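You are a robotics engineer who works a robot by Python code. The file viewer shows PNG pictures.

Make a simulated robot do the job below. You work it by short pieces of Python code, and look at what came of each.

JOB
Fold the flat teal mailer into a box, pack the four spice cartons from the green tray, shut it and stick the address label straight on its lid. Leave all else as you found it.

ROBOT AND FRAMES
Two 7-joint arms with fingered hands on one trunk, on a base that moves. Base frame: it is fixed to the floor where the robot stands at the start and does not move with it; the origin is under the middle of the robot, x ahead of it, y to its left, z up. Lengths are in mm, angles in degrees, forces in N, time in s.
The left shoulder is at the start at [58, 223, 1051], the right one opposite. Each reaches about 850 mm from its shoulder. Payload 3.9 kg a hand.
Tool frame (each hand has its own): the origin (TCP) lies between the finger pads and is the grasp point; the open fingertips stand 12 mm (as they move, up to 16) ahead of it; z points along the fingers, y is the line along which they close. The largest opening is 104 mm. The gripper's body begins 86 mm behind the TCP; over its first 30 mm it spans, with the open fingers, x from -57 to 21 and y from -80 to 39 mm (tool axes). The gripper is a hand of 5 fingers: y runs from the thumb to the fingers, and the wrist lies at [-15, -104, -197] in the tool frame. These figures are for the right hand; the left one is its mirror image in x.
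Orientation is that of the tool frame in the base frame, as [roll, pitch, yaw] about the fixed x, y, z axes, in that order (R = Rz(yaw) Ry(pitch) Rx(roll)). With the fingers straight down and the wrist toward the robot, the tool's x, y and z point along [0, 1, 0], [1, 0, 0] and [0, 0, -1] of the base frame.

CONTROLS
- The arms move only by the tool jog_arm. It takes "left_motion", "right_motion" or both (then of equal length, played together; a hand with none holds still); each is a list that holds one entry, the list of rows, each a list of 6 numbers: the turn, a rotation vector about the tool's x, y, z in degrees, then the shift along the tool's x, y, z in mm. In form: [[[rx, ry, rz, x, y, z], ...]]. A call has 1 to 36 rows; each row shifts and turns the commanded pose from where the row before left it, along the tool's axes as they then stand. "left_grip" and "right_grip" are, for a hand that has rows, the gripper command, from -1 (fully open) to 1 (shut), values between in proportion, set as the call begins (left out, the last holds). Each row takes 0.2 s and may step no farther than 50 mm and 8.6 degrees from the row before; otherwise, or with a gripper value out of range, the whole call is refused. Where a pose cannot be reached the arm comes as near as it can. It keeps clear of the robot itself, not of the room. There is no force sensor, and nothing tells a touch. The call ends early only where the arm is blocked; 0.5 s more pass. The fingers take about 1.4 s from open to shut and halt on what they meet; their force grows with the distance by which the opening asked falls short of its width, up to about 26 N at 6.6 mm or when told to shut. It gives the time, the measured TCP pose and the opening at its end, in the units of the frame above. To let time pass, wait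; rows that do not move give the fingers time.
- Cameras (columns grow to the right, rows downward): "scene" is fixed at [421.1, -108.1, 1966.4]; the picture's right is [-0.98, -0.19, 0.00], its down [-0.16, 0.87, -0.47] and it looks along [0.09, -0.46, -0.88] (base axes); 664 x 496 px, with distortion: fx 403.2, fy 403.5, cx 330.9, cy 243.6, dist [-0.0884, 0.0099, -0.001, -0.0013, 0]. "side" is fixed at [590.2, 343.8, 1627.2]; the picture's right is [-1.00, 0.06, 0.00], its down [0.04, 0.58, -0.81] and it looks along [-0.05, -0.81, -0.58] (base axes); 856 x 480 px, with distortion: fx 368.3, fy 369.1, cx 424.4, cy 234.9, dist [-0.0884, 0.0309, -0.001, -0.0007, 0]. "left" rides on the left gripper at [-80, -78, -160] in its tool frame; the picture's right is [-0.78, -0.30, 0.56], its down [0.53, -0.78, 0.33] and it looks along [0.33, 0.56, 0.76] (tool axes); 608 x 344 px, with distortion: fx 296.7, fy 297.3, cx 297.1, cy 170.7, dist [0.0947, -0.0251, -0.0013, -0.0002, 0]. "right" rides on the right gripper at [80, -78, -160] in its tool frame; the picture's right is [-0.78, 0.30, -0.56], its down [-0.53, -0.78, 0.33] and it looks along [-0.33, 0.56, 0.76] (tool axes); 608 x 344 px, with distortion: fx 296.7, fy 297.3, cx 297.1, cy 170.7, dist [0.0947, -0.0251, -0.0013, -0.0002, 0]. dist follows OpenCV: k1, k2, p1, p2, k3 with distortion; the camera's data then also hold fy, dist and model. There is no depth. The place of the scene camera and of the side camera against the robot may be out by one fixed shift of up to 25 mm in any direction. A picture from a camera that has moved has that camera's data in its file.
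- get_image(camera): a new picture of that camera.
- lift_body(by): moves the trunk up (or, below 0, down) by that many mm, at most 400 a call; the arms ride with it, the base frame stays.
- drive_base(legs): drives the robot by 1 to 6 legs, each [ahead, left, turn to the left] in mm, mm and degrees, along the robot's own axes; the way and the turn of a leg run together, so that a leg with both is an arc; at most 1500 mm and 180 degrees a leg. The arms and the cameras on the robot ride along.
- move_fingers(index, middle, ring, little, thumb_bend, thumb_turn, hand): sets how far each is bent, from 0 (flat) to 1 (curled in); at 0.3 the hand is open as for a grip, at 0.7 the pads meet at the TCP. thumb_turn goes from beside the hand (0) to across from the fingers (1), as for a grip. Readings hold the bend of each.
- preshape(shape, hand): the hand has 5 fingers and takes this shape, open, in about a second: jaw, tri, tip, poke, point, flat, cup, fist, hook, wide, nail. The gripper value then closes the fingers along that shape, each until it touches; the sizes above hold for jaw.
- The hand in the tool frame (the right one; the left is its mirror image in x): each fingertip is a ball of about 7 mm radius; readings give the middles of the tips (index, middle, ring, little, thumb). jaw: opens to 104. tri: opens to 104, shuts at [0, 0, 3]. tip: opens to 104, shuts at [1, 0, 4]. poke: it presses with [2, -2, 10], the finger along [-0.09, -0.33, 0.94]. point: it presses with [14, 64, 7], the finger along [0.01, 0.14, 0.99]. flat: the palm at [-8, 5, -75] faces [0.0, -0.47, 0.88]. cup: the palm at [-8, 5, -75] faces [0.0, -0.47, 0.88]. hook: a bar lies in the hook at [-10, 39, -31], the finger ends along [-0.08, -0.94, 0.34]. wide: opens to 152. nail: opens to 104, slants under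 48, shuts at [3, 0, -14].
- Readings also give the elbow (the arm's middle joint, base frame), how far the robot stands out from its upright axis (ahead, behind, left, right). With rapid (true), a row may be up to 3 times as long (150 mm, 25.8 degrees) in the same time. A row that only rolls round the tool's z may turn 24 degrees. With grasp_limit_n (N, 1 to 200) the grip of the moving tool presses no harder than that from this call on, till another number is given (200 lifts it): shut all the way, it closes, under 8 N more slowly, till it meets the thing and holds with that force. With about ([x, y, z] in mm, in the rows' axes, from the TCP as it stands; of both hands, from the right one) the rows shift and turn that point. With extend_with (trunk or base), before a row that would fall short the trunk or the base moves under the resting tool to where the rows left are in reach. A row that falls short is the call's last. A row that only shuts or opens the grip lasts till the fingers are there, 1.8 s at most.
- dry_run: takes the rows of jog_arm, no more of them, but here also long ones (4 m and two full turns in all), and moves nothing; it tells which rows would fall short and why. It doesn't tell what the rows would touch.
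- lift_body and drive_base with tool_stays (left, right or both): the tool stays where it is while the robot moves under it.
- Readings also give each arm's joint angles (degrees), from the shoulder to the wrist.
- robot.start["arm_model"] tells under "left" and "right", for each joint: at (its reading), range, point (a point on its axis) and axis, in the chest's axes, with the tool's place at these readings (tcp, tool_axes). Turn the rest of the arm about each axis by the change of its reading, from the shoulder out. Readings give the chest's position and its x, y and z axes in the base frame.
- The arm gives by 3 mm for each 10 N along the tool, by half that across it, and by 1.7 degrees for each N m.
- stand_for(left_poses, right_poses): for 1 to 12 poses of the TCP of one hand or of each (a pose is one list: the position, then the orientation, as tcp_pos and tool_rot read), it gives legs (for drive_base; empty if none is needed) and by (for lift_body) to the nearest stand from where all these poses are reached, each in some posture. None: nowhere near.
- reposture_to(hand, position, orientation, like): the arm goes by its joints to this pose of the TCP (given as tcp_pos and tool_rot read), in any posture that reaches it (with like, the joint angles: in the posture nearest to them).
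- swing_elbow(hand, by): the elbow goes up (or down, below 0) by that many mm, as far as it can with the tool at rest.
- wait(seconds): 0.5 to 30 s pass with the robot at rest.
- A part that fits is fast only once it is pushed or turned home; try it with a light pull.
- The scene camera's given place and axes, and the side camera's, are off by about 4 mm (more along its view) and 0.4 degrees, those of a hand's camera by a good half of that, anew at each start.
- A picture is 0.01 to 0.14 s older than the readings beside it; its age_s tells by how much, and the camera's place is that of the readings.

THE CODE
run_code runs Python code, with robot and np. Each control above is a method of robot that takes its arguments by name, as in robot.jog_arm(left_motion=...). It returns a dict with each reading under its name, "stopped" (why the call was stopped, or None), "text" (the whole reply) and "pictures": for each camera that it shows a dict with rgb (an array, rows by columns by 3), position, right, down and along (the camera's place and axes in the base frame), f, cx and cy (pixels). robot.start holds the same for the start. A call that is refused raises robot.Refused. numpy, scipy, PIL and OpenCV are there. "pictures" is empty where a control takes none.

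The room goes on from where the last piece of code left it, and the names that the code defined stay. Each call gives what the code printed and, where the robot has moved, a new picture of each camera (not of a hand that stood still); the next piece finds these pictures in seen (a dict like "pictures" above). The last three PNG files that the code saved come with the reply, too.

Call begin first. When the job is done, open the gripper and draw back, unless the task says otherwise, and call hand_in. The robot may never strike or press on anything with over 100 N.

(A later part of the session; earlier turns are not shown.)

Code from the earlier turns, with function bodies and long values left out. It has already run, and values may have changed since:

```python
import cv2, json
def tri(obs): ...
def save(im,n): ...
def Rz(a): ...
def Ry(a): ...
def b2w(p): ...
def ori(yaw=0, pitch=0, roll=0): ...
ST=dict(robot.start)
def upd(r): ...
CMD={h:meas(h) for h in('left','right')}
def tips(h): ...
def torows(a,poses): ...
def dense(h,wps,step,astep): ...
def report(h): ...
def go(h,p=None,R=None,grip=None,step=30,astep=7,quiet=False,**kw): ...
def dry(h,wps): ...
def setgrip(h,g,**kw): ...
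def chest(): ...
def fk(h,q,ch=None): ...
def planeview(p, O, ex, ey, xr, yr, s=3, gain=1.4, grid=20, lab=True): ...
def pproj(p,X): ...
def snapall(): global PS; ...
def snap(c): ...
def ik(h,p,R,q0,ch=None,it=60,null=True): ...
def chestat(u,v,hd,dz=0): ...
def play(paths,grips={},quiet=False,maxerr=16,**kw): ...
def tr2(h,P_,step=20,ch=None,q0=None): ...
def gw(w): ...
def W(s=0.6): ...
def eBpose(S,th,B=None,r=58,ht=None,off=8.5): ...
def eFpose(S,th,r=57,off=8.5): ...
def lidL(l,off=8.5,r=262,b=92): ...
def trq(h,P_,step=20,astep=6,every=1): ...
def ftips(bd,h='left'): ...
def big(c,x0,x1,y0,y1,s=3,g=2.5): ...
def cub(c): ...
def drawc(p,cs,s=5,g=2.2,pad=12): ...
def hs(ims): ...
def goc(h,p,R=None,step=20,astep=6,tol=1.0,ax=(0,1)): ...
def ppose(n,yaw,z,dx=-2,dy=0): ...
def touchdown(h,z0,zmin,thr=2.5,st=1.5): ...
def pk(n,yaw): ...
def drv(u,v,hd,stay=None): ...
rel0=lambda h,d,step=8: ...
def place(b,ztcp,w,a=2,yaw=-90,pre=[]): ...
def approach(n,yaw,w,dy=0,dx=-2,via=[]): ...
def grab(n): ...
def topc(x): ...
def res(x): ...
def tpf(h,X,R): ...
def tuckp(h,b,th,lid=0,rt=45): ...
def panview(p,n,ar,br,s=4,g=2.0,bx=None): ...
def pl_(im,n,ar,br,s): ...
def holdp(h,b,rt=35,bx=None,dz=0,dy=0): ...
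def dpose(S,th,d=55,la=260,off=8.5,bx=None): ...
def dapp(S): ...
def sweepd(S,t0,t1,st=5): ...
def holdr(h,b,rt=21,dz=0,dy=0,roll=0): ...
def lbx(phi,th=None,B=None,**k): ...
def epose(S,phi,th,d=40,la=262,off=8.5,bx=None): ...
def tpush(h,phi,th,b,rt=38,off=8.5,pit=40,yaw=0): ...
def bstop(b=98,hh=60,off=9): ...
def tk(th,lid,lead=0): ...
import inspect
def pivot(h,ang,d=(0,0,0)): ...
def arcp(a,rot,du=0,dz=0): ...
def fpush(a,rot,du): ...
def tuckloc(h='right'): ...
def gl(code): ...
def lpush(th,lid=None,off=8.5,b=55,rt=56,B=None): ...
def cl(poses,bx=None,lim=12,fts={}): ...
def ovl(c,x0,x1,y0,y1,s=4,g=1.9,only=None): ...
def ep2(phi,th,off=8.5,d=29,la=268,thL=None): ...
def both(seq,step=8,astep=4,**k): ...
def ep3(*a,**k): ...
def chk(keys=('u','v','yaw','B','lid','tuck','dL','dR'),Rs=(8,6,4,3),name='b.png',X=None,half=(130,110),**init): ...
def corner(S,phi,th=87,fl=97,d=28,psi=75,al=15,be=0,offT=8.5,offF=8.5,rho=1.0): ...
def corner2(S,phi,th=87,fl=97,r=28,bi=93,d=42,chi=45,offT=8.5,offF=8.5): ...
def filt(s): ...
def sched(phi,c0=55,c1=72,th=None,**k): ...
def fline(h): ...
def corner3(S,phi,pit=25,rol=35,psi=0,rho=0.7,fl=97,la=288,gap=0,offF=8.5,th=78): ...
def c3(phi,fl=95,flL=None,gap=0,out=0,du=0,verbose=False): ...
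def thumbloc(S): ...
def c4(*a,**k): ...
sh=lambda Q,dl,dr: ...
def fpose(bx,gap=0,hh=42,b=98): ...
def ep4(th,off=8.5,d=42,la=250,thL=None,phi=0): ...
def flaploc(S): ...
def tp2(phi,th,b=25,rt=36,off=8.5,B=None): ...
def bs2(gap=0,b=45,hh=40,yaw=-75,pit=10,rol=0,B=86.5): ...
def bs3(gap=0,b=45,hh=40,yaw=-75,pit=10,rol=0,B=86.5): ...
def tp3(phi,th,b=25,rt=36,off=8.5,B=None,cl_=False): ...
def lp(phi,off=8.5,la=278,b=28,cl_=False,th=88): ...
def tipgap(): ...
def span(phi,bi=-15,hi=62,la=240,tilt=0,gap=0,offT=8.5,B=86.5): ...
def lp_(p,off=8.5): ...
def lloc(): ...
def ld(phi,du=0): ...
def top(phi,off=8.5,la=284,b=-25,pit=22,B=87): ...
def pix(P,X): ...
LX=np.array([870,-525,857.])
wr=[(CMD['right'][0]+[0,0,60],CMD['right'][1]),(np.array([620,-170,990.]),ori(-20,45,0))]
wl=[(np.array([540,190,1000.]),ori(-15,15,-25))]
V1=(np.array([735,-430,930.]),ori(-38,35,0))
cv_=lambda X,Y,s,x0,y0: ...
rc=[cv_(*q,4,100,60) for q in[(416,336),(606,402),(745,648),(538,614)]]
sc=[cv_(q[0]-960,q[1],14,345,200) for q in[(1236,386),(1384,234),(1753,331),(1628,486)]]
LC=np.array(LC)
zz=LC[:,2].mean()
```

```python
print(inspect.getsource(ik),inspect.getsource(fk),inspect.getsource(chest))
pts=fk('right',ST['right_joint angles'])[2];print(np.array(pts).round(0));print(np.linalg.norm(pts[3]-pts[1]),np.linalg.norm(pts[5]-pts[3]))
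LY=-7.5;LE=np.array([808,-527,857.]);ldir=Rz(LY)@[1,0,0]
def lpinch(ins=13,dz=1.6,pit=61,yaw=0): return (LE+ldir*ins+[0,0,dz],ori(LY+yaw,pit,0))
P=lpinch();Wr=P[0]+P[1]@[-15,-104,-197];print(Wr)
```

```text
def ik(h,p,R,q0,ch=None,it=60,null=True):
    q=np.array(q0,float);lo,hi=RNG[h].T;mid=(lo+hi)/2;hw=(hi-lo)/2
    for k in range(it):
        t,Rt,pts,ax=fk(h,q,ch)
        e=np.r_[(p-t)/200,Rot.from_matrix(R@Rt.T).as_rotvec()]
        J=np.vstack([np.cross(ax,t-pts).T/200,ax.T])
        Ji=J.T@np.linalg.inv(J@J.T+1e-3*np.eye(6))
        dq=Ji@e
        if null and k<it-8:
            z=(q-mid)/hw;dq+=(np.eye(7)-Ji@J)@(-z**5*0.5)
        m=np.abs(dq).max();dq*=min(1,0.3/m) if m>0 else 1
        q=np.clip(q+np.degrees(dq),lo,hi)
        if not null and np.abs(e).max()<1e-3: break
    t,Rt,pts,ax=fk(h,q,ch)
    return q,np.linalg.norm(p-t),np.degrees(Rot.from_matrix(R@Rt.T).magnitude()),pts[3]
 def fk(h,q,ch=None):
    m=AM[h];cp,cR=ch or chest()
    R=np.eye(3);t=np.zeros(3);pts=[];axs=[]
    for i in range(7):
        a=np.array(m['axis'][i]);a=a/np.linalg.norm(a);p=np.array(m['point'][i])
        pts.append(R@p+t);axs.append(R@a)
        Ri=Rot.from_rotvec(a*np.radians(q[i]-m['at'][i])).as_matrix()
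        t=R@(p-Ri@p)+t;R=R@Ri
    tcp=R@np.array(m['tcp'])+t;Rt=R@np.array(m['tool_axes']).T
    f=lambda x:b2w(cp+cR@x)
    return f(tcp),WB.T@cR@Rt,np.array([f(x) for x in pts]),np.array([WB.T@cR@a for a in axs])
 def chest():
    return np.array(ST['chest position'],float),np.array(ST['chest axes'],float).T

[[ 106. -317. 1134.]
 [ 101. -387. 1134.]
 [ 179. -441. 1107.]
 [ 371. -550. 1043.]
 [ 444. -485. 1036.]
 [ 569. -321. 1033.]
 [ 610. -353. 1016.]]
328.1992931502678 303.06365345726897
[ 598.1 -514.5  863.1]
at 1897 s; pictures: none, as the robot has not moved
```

```python
def elbcircle(P,st,dz=0):
    ch=chestat(*st,dz);S=fk('right',ST['right_joint angles'],ch)[2][1];Wr=P[0]+P[1]@[-15,-104,-197]
    d=np.linalg.norm(Wr-S);e=(Wr-S)/d;L1,L2=328,303
    if d>L1+L2: return 'far %d'%d
    x=(d*d+L1*L1-L2*L2)/(2*d);r=np.sqrt(L1*L1-x*x);c=S+e*x
    o=np.cross(e,[0,0,1]);o/=np.linalg.norm(o);up=np.cross(o,e);s='d%d r%d '%(d,r)
    for a in(-60,-30,0,30):
        E=c+r*(np.cos(np.radians(a))*o+np.sin(np.radians(a))*up)
        Q=np.linspace(E,Wr,30);cl_=np.where(Q[:,0]>453,Q[:,2]-780,np.hypot(453-Q[:,0],np.maximum(Q[:,2]-780,0))).min()-50
        s+='| %d: v%d z%d t%d '%(a,E[1],E[2],cl_)
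    return s
for st in[(85,-165,-4),(85,-100,-4),(85,-60,-4),(40,-120,-4),(85,-100,5),(60,-90,0)]:
    print(st,elbcircle(P,st));print('    pre',elbcircle(lpinch(-50,12),st))
```

```text
(85, -165, -4) d578 r125 | -60: v-502 z896 t33 | -30: v-552 z936 t33 | 0: v-575 z992 t33 | 30: v-566 z1047 t33 
    pre d519 r179 | -60: v-516 z861 t40 | -30: v-588 z918 t43 | 0: v-623 z996 t43 | 30: v-611 z1073 t43 
(85, -100, -4) d596 r102 | -60: v-456 z913 t33 | -30: v-497 z946 t33 | 0: v-518 z992 t33 | 30: v-514 z1038 t33 
    pre d537 r164 | -60: v-468 z871 t43 | -30: v-535 z924 t43 | 0: v-571 z996 t43 | 30: v-566 z1068 t43 
(85, -60, -4) d610 r79 | -60: v-426 z930 t33 | -30: v-458 z957 t33 | 0: v-475 z992 t33 | 30: v-473 z1028 t33 
    pre d552 r152 | -60: v-439 z880 t43 | -30: v-500 z929 t43 | 0: v-535 z996 t43 | 30: v-533 z1064 t43 
(40, -120, -4) d628 r27 | -60: v-441 z971 t33 | -30: v-452 z980 t33 | 0: v-457 z993 t33 | 30: v-456 z1005 t33 
    pre d568 r136 | -60: v-475 z892 t43 | -30: v-530 z936 t43 | 0: v-557 z997 t43 | 30: v-550 z1058 t43 
(85, -100, 5) d569 r135 | -60: v-460 z888 t33 | -30: v-515 z932 t33 | 0: v-544 z991 t33 | 30: v-540 z1051 t33 
    pre d512 r183 | -60: v-465 z858 t39 | -30: v-541 z916 t43 | 0: v-583 z995 t43 | 30: v-581 z1075 t43 
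(60, -90, 0) d608 r83 | -60: v-443 z927 t33 | -30: v-477 z955 t33 | 0: v-494 z992 t33 | 30: v-491 z1030 t33 
    pre d549 r154 | -60: v-458 z878 t43 | -30: v-521 z928 t43 | 0: v-555 z996 t43 | 30: v-551 z1065 t43
at 1897 s; pictures: none, as the robot has not moved
```

```python
drv(85,-90,-4)
setgrip('right',0.35)
wp=[(np.array([760,-480,915.]),ori(-15,50,0)),lpinch(-45,14)]
print(tr2('right',wp+[lpinch()]))
for Q in dense('right',wp,25,5):
    play({'right':[Q]},quiet=True)
    el=b2w(np.array(ST['right_elbow']))
    if el[1]<-582: print('elbow near wall',el);break
report('right');print(ST['right_fingertips'])
snapall()
save(np.hstack([big('right',140,380,90,290,4,1.7),big('side',345,445,195,262,12,1.9)[:800]]),'a.png')
```

```text
drive None [ 86.  -88.5  -4.2]
end [ 45.  15.   5.  43. -34.  17.  43.] minm 30 maxdq 16 err 0 elbv -507..-415
right tcp [ 764.3 -521.9  870.1] err [ 0.9 -0.8 -0.9] aerr [-0.  -0.3  0.1] w 32.0 elb [ 271. -564. 1006.] q [ 59  50 -80  68 -68 -39 146]
[[9.4, 24.2, 4.0], [-8.8, 24.1, 3.8], [-25.7, -7.4, -54.9], [-37.5, -7.4, -61.8], [-0.4, -24.3, 3.0]]
at 1910 s; pictures: scene, right, left, side
```

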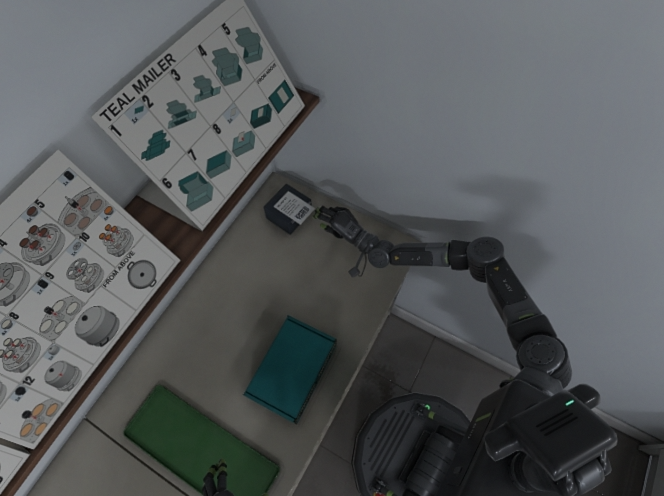

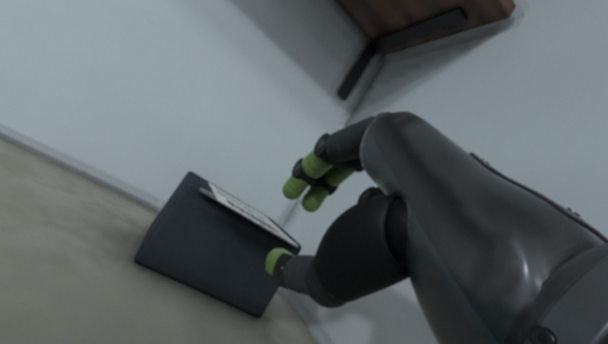

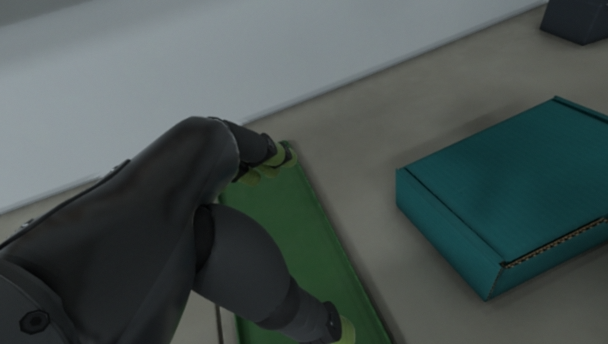

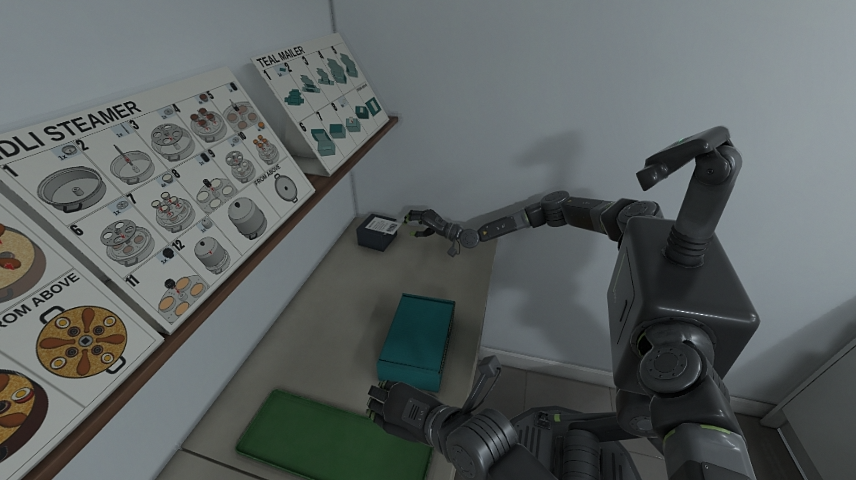

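```python
def labelpts(E=None,yaw=None,tilt=0):
    E=LE if E is None else E;R=Rz(LY if yaw is None else yaw)@Ry(tilt)
    return np.array([E+R@[x,y,0] for x,y in((114,38),(114,-38),(0,-38),(0,38))])
def ovq(c,Q,x0,x1,y0,y1,s=4,g=1.7,p=None):
    p=p or PS[c];im=np.clip(cv2.resize(p['rgb'][y0:y1,x0:x1],None,fx=s,fy=s,interpolation=cv2.INTER_CUBIC)*float(g),0,255).astype(np.uint8)
    Q=np.vstack([Q,Q[:1]]);pts=np.vstack([np.linspace(Q[i],Q[i+1],9) for i in range(len(Q)-1)])
    for x,y in pproj(p,pts)[0]: cv2.circle(im,(int(round((x-x0+.5)*s-.5)),int(round((y-y0+.5)*s-.5))),2,(255,60,0),-1)
    return im
Q=labelpts()
save(np.hstack([ovq('right',Q,170,340,140,290,5),ovq('side',Q,355,440,195,257,12,1.9)[:750] if False else cv2.resize(ovq('side',Q,355,440,195,270,10,1.9),(850,750))]),'a.png')
rows=torows(CMD['right'],dense('right',[lpinch(-20,3),lpinch()],10,4))
print(robot.dry_run(right_motion=[rows])['text'][:600])
```

```text
every row is in reach
right fingertips at the last pose, as now bent (base frame): [[629.0, -760.0, 878.0], [622.0, -776.0, 878.0], [555.0, -762.0, 879.0], [543.0, -769.0, 882.0], [604.0, -758.0, 837.0]]
at 1912 s; pictures: scene, side, a.png
```

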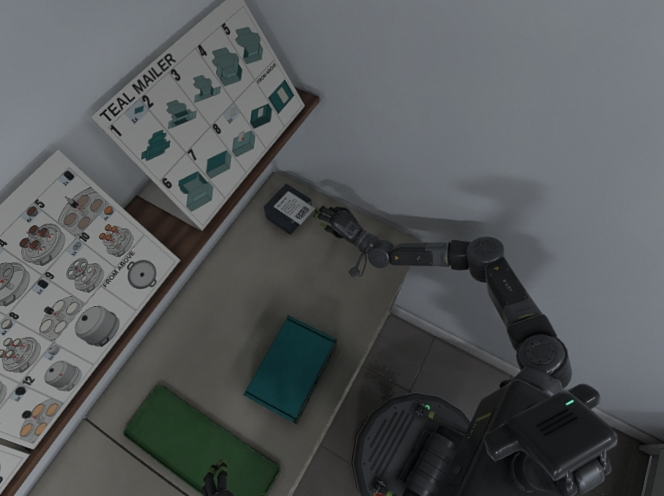

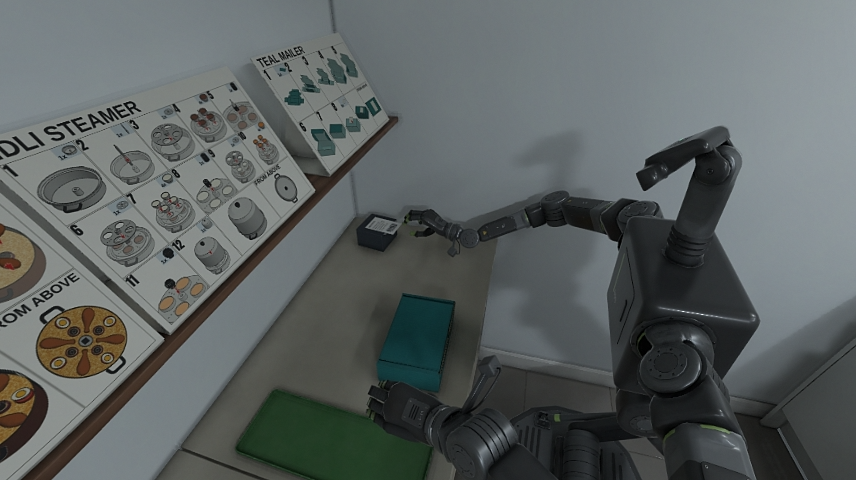

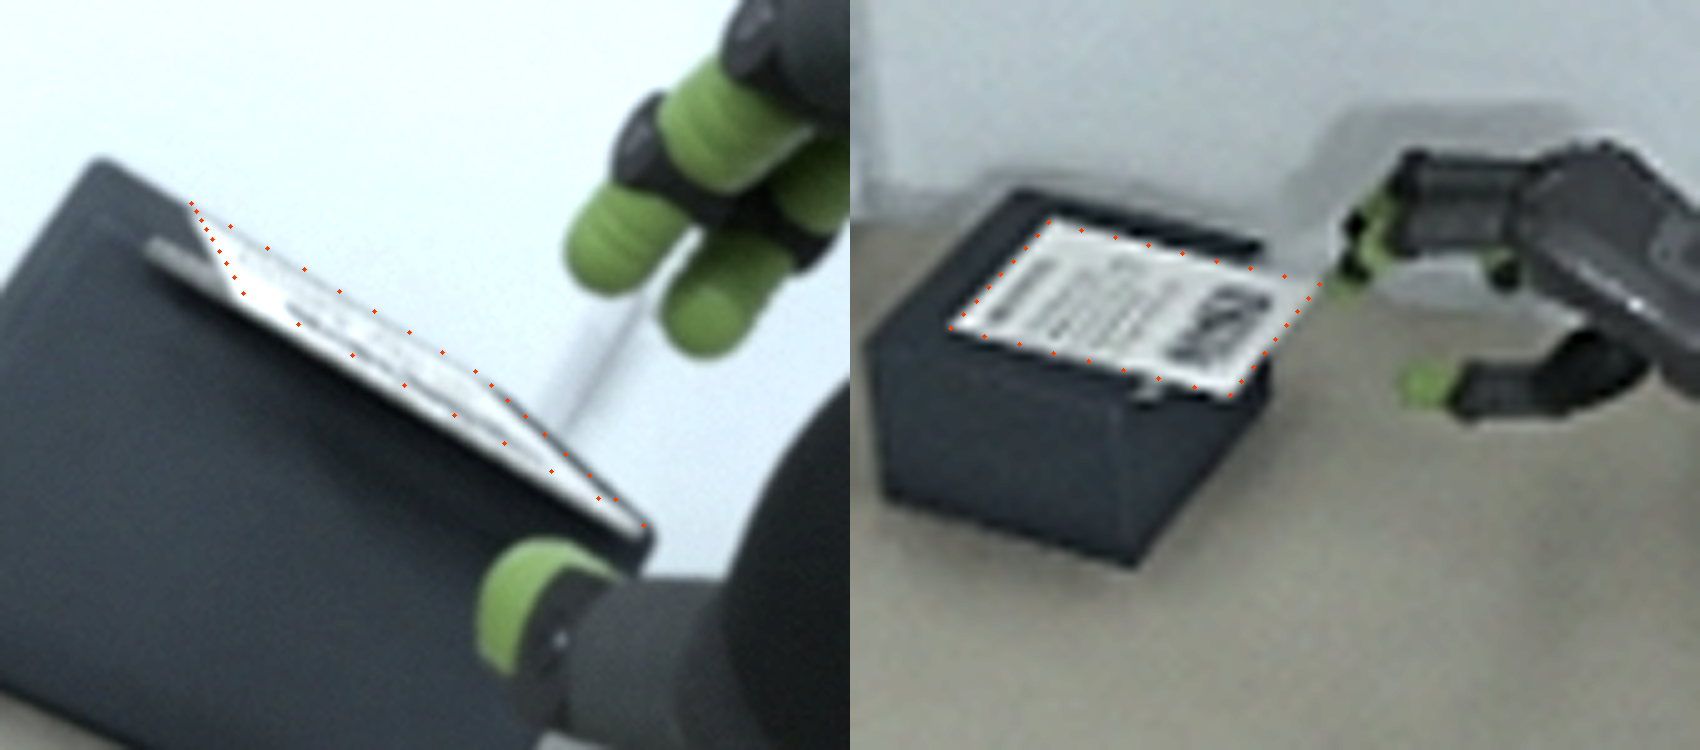

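```python
LE=np.array([808,-527,855.])
play({'right':dense('right',[lpinch(-22,3),lpinch(14)],6,4)})
print(tips('right').round(1))
snapall();Q=labelpts()
save(np.hstack([ovq('right',Q,190,360,130,280,5),cv2.resize(ovq('scene',Q,260,345,178,253,10,2.1),(850,750))]),'a.png')
```

```text
right tcp [ 822.7 -530.1  857.4] err [ 0.8 -1.3  0.8] aerr [-0.1 -0.2  0.1] w 32.0 elb [ 324. -509.  996.] q [ 64  37 -82  44 -81 -35 163]
[[ 838.9 -522.7  876.7]
 [ 836.4 -540.7  876.7]
 [ 768.1 -548.9  877.4]
 [ 760.6 -559.8  880.8]
 [ 813.6 -529.4  834.7]]
at 1917 s; pictures: scene, right, side, a.png
```

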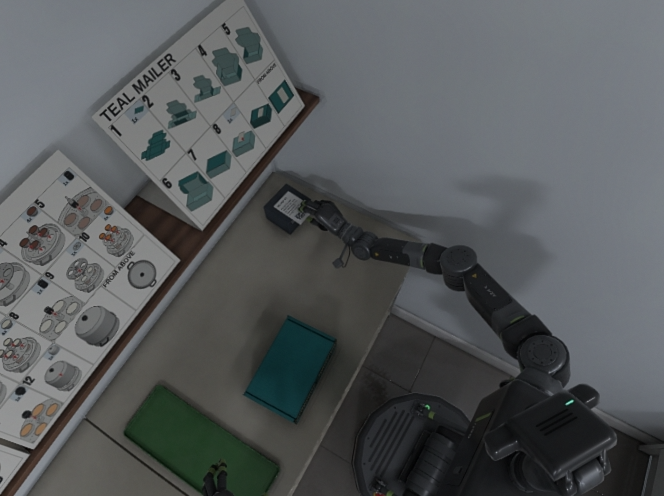

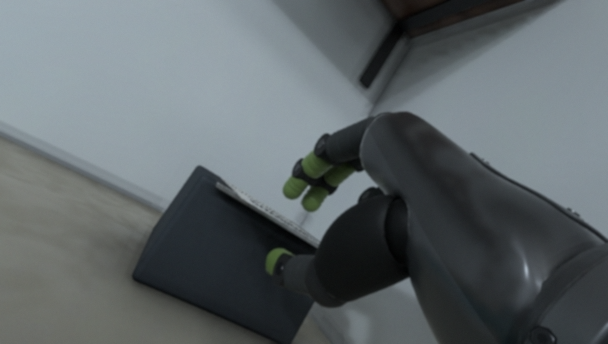

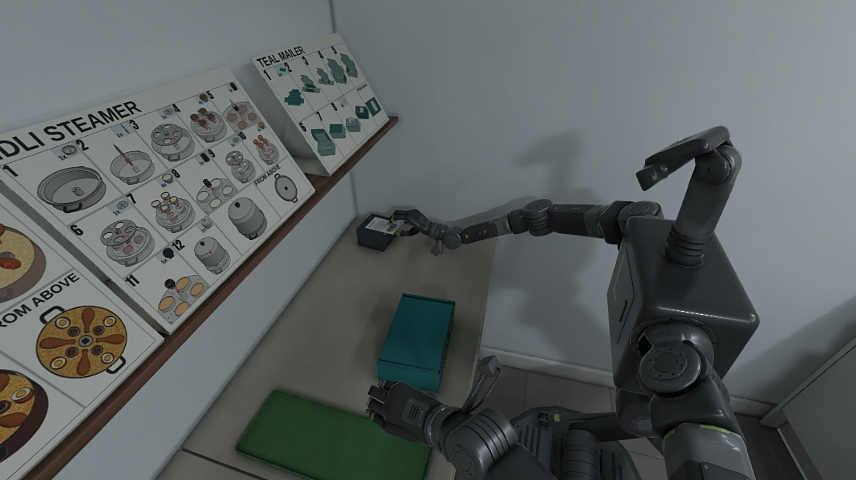

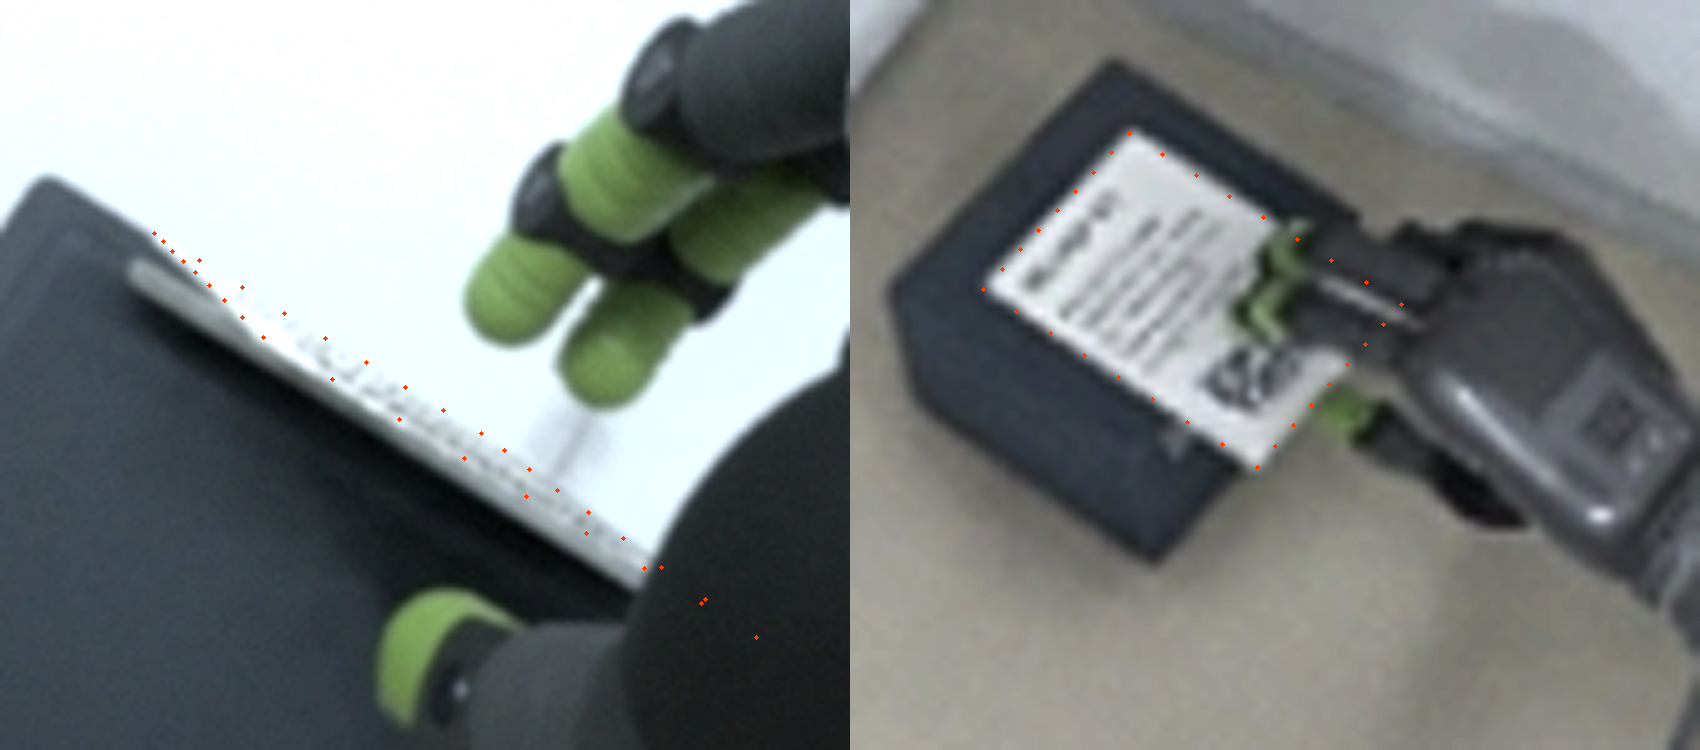

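```python
import inspect
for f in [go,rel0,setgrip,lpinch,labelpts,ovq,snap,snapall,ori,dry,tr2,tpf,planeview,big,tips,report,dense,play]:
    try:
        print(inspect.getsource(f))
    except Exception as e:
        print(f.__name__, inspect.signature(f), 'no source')
print(ST.keys())
report()
```

```text
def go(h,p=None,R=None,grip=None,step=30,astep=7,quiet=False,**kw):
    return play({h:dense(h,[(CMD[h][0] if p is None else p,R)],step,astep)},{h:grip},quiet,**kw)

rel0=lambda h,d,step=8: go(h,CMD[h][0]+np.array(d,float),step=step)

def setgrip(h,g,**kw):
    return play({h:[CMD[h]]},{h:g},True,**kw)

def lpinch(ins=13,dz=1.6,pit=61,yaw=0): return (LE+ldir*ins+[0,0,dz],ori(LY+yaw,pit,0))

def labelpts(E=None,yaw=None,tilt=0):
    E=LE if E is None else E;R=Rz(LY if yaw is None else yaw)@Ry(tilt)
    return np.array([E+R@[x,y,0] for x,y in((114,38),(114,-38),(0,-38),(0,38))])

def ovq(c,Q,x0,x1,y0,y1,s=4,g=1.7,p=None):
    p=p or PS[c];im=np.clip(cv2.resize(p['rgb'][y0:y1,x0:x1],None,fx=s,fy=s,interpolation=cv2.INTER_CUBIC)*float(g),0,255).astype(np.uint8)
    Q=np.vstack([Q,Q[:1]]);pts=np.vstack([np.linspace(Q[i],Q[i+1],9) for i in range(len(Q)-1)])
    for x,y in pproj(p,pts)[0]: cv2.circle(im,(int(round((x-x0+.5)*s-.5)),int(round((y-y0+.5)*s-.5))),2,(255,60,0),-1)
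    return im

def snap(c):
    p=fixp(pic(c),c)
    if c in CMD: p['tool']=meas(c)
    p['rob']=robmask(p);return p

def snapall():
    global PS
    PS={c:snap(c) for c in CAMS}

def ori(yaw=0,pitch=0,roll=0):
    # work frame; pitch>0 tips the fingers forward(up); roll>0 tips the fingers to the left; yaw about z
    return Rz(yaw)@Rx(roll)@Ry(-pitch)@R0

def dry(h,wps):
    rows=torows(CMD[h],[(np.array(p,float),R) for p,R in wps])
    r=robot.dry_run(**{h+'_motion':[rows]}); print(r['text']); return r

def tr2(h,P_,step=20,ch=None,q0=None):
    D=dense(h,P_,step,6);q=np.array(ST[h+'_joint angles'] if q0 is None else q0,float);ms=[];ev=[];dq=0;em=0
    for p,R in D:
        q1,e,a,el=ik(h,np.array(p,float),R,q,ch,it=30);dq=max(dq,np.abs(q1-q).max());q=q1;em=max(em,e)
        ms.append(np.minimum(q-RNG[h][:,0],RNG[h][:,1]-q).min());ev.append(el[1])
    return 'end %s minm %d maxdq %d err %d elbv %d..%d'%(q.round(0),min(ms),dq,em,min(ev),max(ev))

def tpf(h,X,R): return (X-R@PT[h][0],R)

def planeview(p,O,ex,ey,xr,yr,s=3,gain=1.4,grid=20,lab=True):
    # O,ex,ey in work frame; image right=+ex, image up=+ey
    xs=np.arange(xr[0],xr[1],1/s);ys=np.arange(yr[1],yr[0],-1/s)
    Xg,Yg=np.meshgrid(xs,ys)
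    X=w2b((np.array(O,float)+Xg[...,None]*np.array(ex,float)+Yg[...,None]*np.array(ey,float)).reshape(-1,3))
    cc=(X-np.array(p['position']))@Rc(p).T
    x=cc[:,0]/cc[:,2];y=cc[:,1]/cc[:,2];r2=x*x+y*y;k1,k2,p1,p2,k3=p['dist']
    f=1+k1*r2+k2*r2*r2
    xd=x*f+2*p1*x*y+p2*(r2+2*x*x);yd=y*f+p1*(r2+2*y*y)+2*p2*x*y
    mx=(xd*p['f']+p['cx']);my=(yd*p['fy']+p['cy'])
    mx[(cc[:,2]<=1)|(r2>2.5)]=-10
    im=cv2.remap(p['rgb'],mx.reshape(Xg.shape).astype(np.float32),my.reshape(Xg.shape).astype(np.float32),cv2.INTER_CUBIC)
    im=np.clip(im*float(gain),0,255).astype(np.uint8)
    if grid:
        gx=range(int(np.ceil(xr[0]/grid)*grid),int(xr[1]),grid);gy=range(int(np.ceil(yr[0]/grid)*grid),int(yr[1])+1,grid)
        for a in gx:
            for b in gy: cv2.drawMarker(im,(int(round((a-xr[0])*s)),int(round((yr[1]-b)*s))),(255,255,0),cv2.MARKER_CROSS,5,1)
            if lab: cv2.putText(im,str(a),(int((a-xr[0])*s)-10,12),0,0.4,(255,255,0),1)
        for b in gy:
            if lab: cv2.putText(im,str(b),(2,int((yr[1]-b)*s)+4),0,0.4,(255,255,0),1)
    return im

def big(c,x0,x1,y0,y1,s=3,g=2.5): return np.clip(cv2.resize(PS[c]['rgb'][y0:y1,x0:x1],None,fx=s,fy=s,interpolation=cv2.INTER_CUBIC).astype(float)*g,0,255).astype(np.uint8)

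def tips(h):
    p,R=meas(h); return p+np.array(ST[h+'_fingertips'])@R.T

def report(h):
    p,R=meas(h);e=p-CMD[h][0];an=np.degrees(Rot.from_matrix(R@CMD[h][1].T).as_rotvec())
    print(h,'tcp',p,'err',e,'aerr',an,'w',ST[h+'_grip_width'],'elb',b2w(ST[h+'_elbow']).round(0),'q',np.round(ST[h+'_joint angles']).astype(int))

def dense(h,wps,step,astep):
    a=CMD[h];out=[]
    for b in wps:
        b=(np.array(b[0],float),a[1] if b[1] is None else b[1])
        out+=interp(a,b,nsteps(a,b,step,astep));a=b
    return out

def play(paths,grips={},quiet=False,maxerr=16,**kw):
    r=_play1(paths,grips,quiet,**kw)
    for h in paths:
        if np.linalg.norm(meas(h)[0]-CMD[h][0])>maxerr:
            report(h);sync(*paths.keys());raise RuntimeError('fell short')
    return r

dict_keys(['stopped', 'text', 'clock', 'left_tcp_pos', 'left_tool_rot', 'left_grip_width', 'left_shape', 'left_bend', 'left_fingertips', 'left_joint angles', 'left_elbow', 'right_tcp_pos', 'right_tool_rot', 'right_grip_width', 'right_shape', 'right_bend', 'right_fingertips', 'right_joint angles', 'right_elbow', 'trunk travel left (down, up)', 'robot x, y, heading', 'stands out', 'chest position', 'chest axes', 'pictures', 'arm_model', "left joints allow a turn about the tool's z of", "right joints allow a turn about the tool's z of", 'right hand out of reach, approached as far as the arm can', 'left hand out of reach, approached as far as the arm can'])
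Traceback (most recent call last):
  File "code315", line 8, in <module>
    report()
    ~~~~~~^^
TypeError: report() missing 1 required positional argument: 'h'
at 1917 s; pictures: none, as the robot has not moved
```

```python
report('right');print(tips('right').round(1))
snapall();PS_before=PS
save(np.hstack([big('right',100,500,40,344,2,1.5)]),'a.png')
for c in ['scene','side']:
    uv=pproj(PS[c],np.array([LE+[40,0,0]]))[0][0];print(c,uv)
def around(c,X,r=60,s=6,g=1.6,p=None):
    p=p or PS[c]
    u,v=pproj(p,np.array([X],float))[0][0].round().astype(int)
    H,Wd=p['rgb'].shape[:2]
    x0=int(np.clip(u-r,0,Wd-2*r));y0=int(np.clip(v-r,0,H-2*r))
    return np.clip(cv2.resize(p['rgb'][y0:y0+2*r,x0:x0+2*r],None,fx=s,fy=s,interpolation=cv2.INTER_CUBIC)*float(g),0,255).astype(np.uint8)
save(np.hstack([around(c,LE+[30,0,0]) for c in ['scene','side']]),'b.png')
```

```text
right tcp [ 822.7 -530.1  857.4] err [ 0.8 -1.3  0.8] aerr [-0.1 -0.2  0.1] w 32.0 elb [ 324. -509.  996.] q [ 64  37 -82  44 -81 -35 163]
[[ 838.9 -522.7  876.7]
 [ 836.4 -540.7  876.7]
 [ 768.1 -548.9  877.4]
 [ 760.6 -559.8  880.8]
 [ 813.6 -529.4  834.7]]
scene [296.9 210.9]
side [386.7 227.3]
at 1920 s; pictures: a.png, b.png
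```

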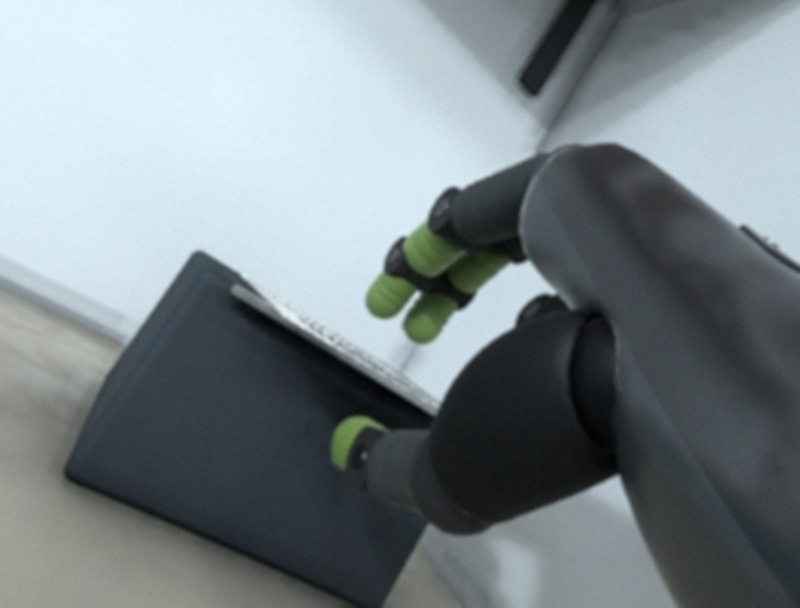

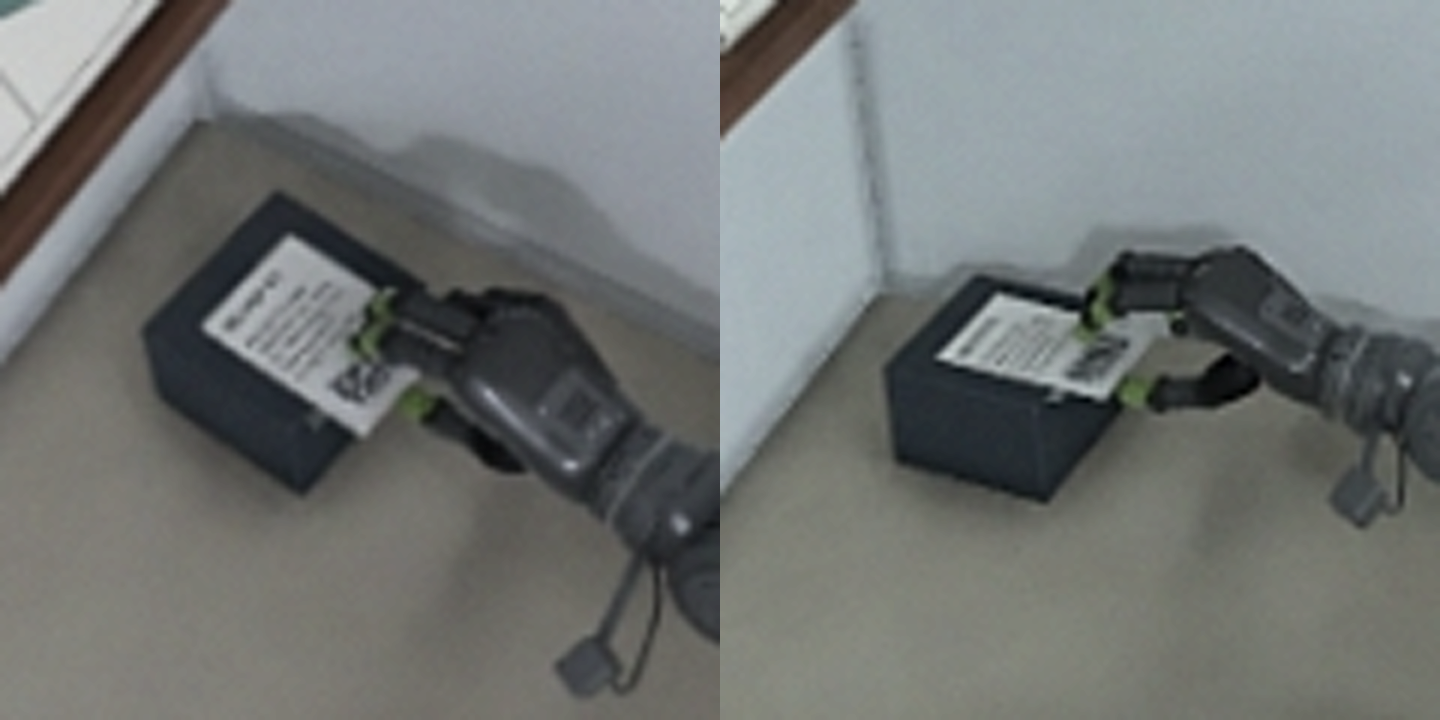

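```python
setgrip('right',0.72);report('right');print(tips('right').round(1))
snapall()
save(big('right',180,420,120,320,4,1.5),'a.png')
save(np.hstack([around(c,LE+[30,0,0],r=45,s=8) for c in ['scene','side']]),'b.png')
```

```text
right tcp [ 822.4 -530.3  856.9] err [ 0.6 -1.5  0.3] aerr [-0.1 -0.1  0. ] w 14.9 elb [ 324. -509.  996.] q [ 64  37 -82  44 -81 -35 163]
[[ 832.7 -523.9  866.1]
 [ 829.4 -540.2  866.1]
 [ 767.1 -548.2  878.5]
 [ 759.2 -558.8  880.9]
 [ 819.4 -527.8  848.5]]
at 1923 s; pictures: scene, right, side, a.png, b.png
```

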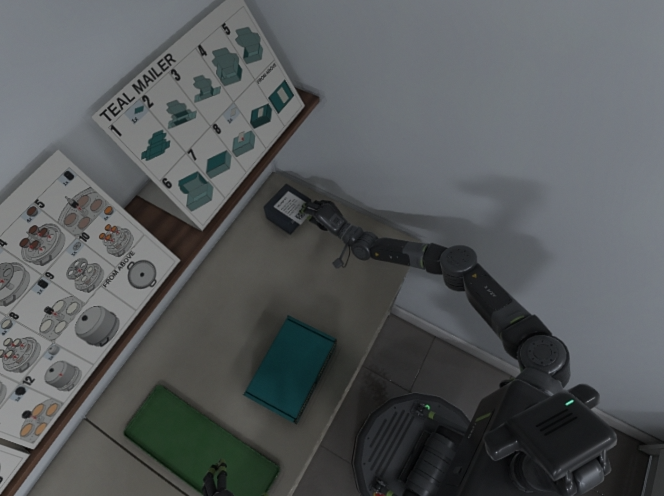

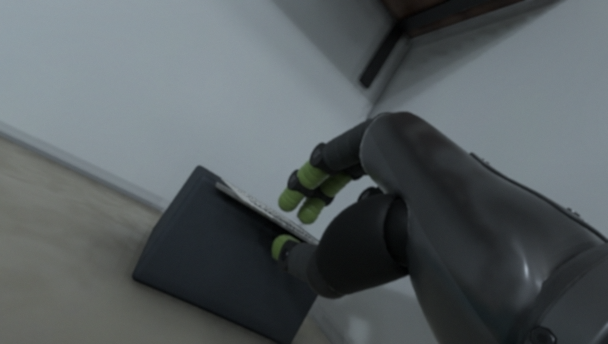

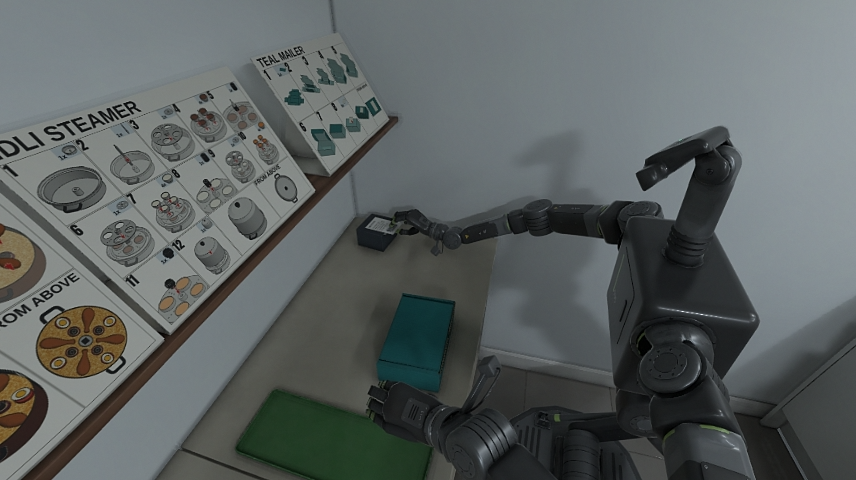

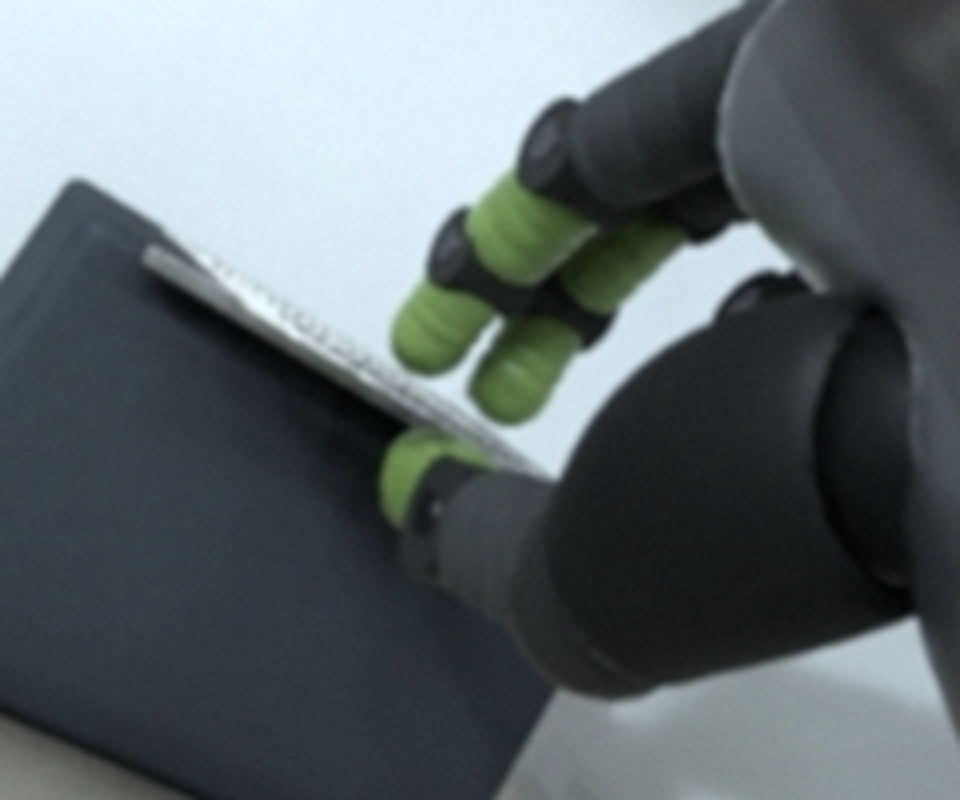

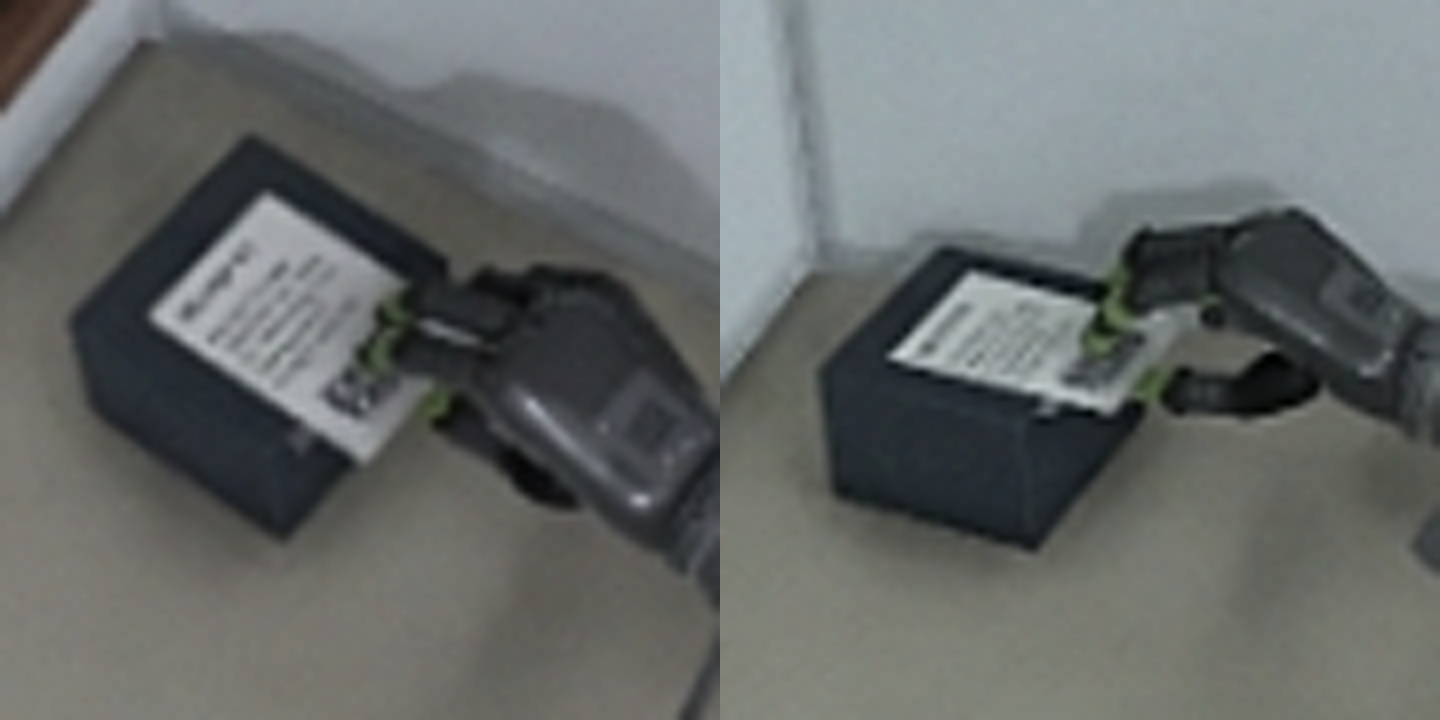

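```python
setgrip('right',1,grasp_limit_n=8);report('right');print(tips('right').round(1))
W(0.6);print(tips('right').round(1),ST['right_grip_width'])
snapall()
save(big('right',180,420,120,320,4,1.5),'a.png')
save(np.hstack([around(c,LE+[30,0,0],r=45,s=8) for c in ['scene','side']]),'b.png')
```

```text
right tcp [ 821.2 -529.8  858. ] err [-0.7 -0.9  1.4] aerr [-0.2 -0.6  0. ] w 0.9 elb [ 325. -510.  992.] q [ 64  36 -82  43 -81 -35 164]
[[ 828.6 -522.1  861.4]
 [ 827.2 -539.2  862.3]
 [ 758.9 -546.5  883.7]
 [ 752.7 -557.7  885.9]
 [ 820.2 -529.8  849.9]]
[[ 828.7 -522.2  861.4]
 [ 827.3 -539.3  862.3]
 [ 758.3 -546.8  885.1]
 [ 752.  -558.5  887.5]
 [ 820.3 -529.9  849.9]] 0.9
at 1928 s; pictures: scene, right, side, a.png, b.png
```

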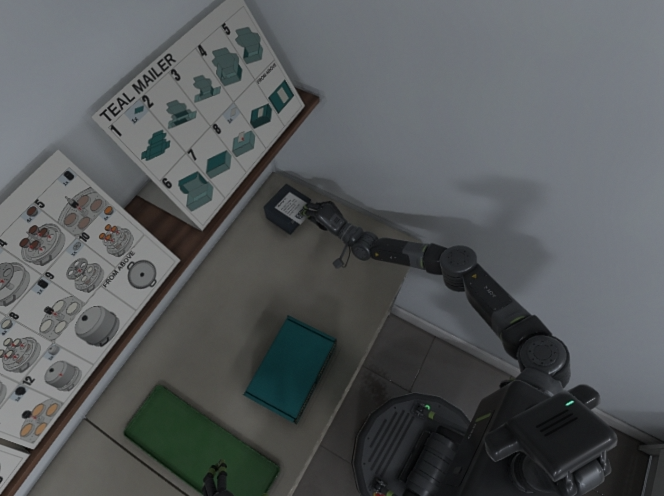

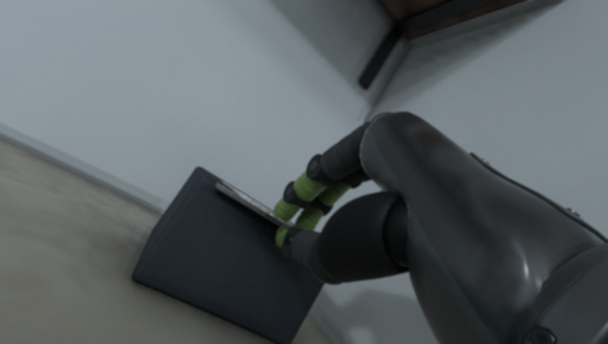

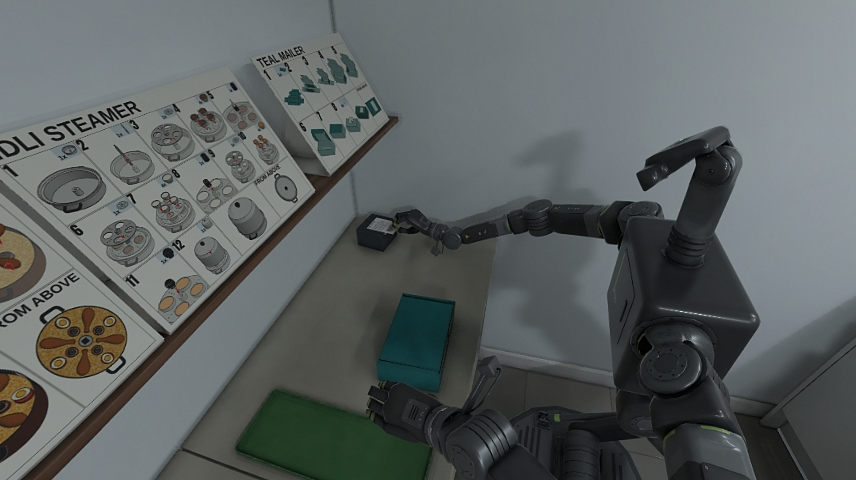

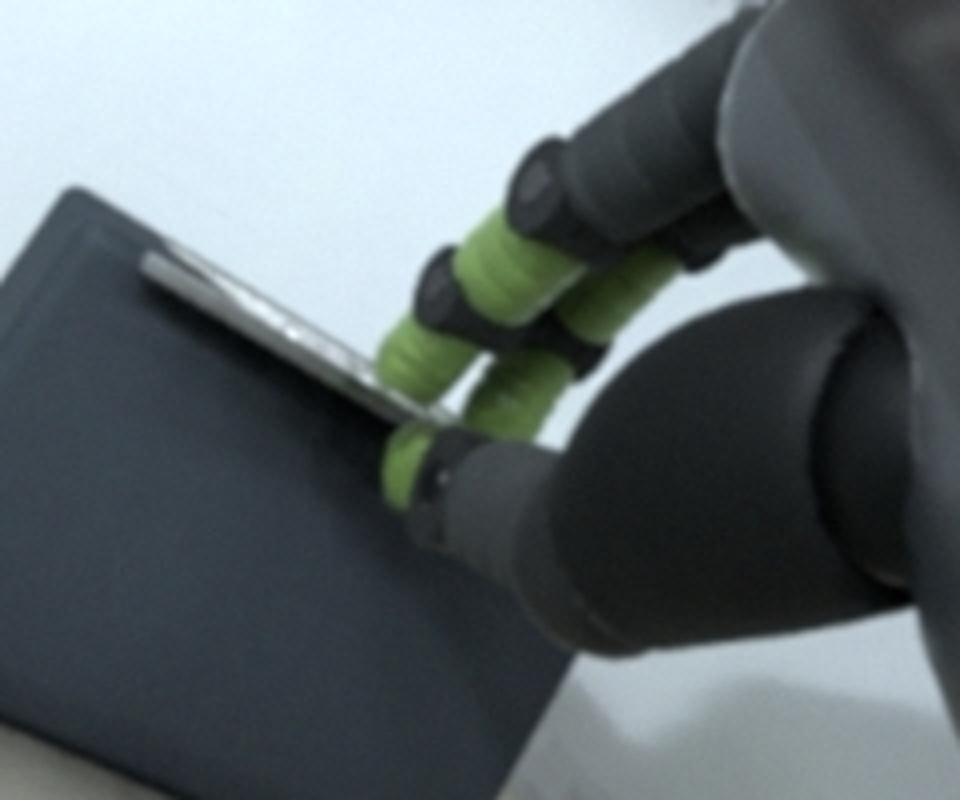

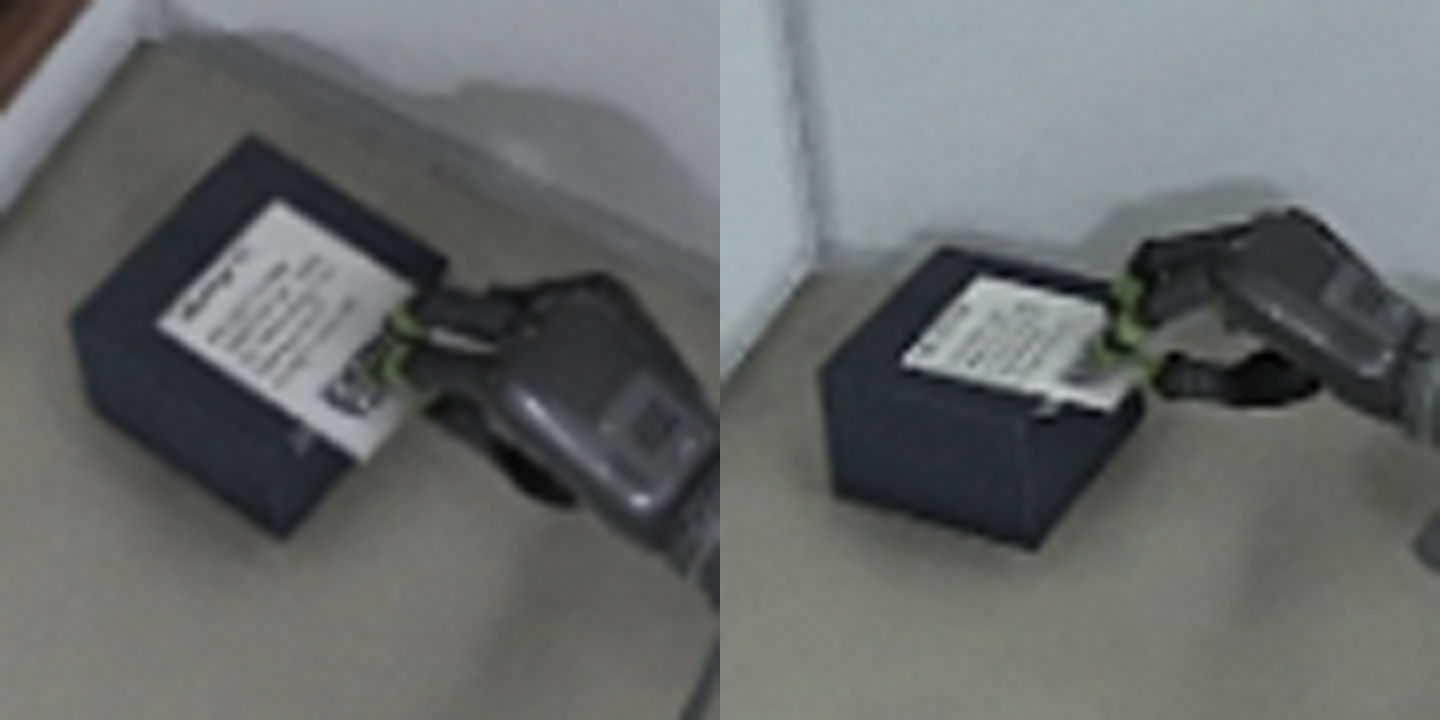

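```python
p0,Rp=CMD['right']
print(tr2('right',[(p0+[-3,0.4,8],Rp),(p0+[-30,4,40],Rp),(p0+[-80,10,90],Rp)]))
go('right',p0+[-1,0.1,6],step=2);print(tips('right').round(1))
snapall()
save(big('right',130,420,100,320,3,1.5),'a.png')
save(np.hstack([around(c,LE+[30,0,0],r=45,s=8) for c in ['scene','side']]),'b.png')
```

```text
end [ 30.  38. -15.  84. -33. -13.  72.] minm 12 maxdq 35 err 0 elbv -522..-471
right tcp [ 821.9 -530.5  862.4] err [ 1.  -1.8 -0.2] aerr [-0.1 -0.4 -0. ] w 0.0 elb [ 324. -515.  996.] q [ 64  37 -82  45 -80 -35 162]
[[ 829.3 -522.8  865.8]
 [ 826.8 -540.   865.4]
 [ 760.1 -547.5  889.7]
 [ 752.7 -559.2  892. ]
 [ 821.4 -529.5  855.4]]
at 1932 s; pictures: scene, right, side, a.png, b.png
```

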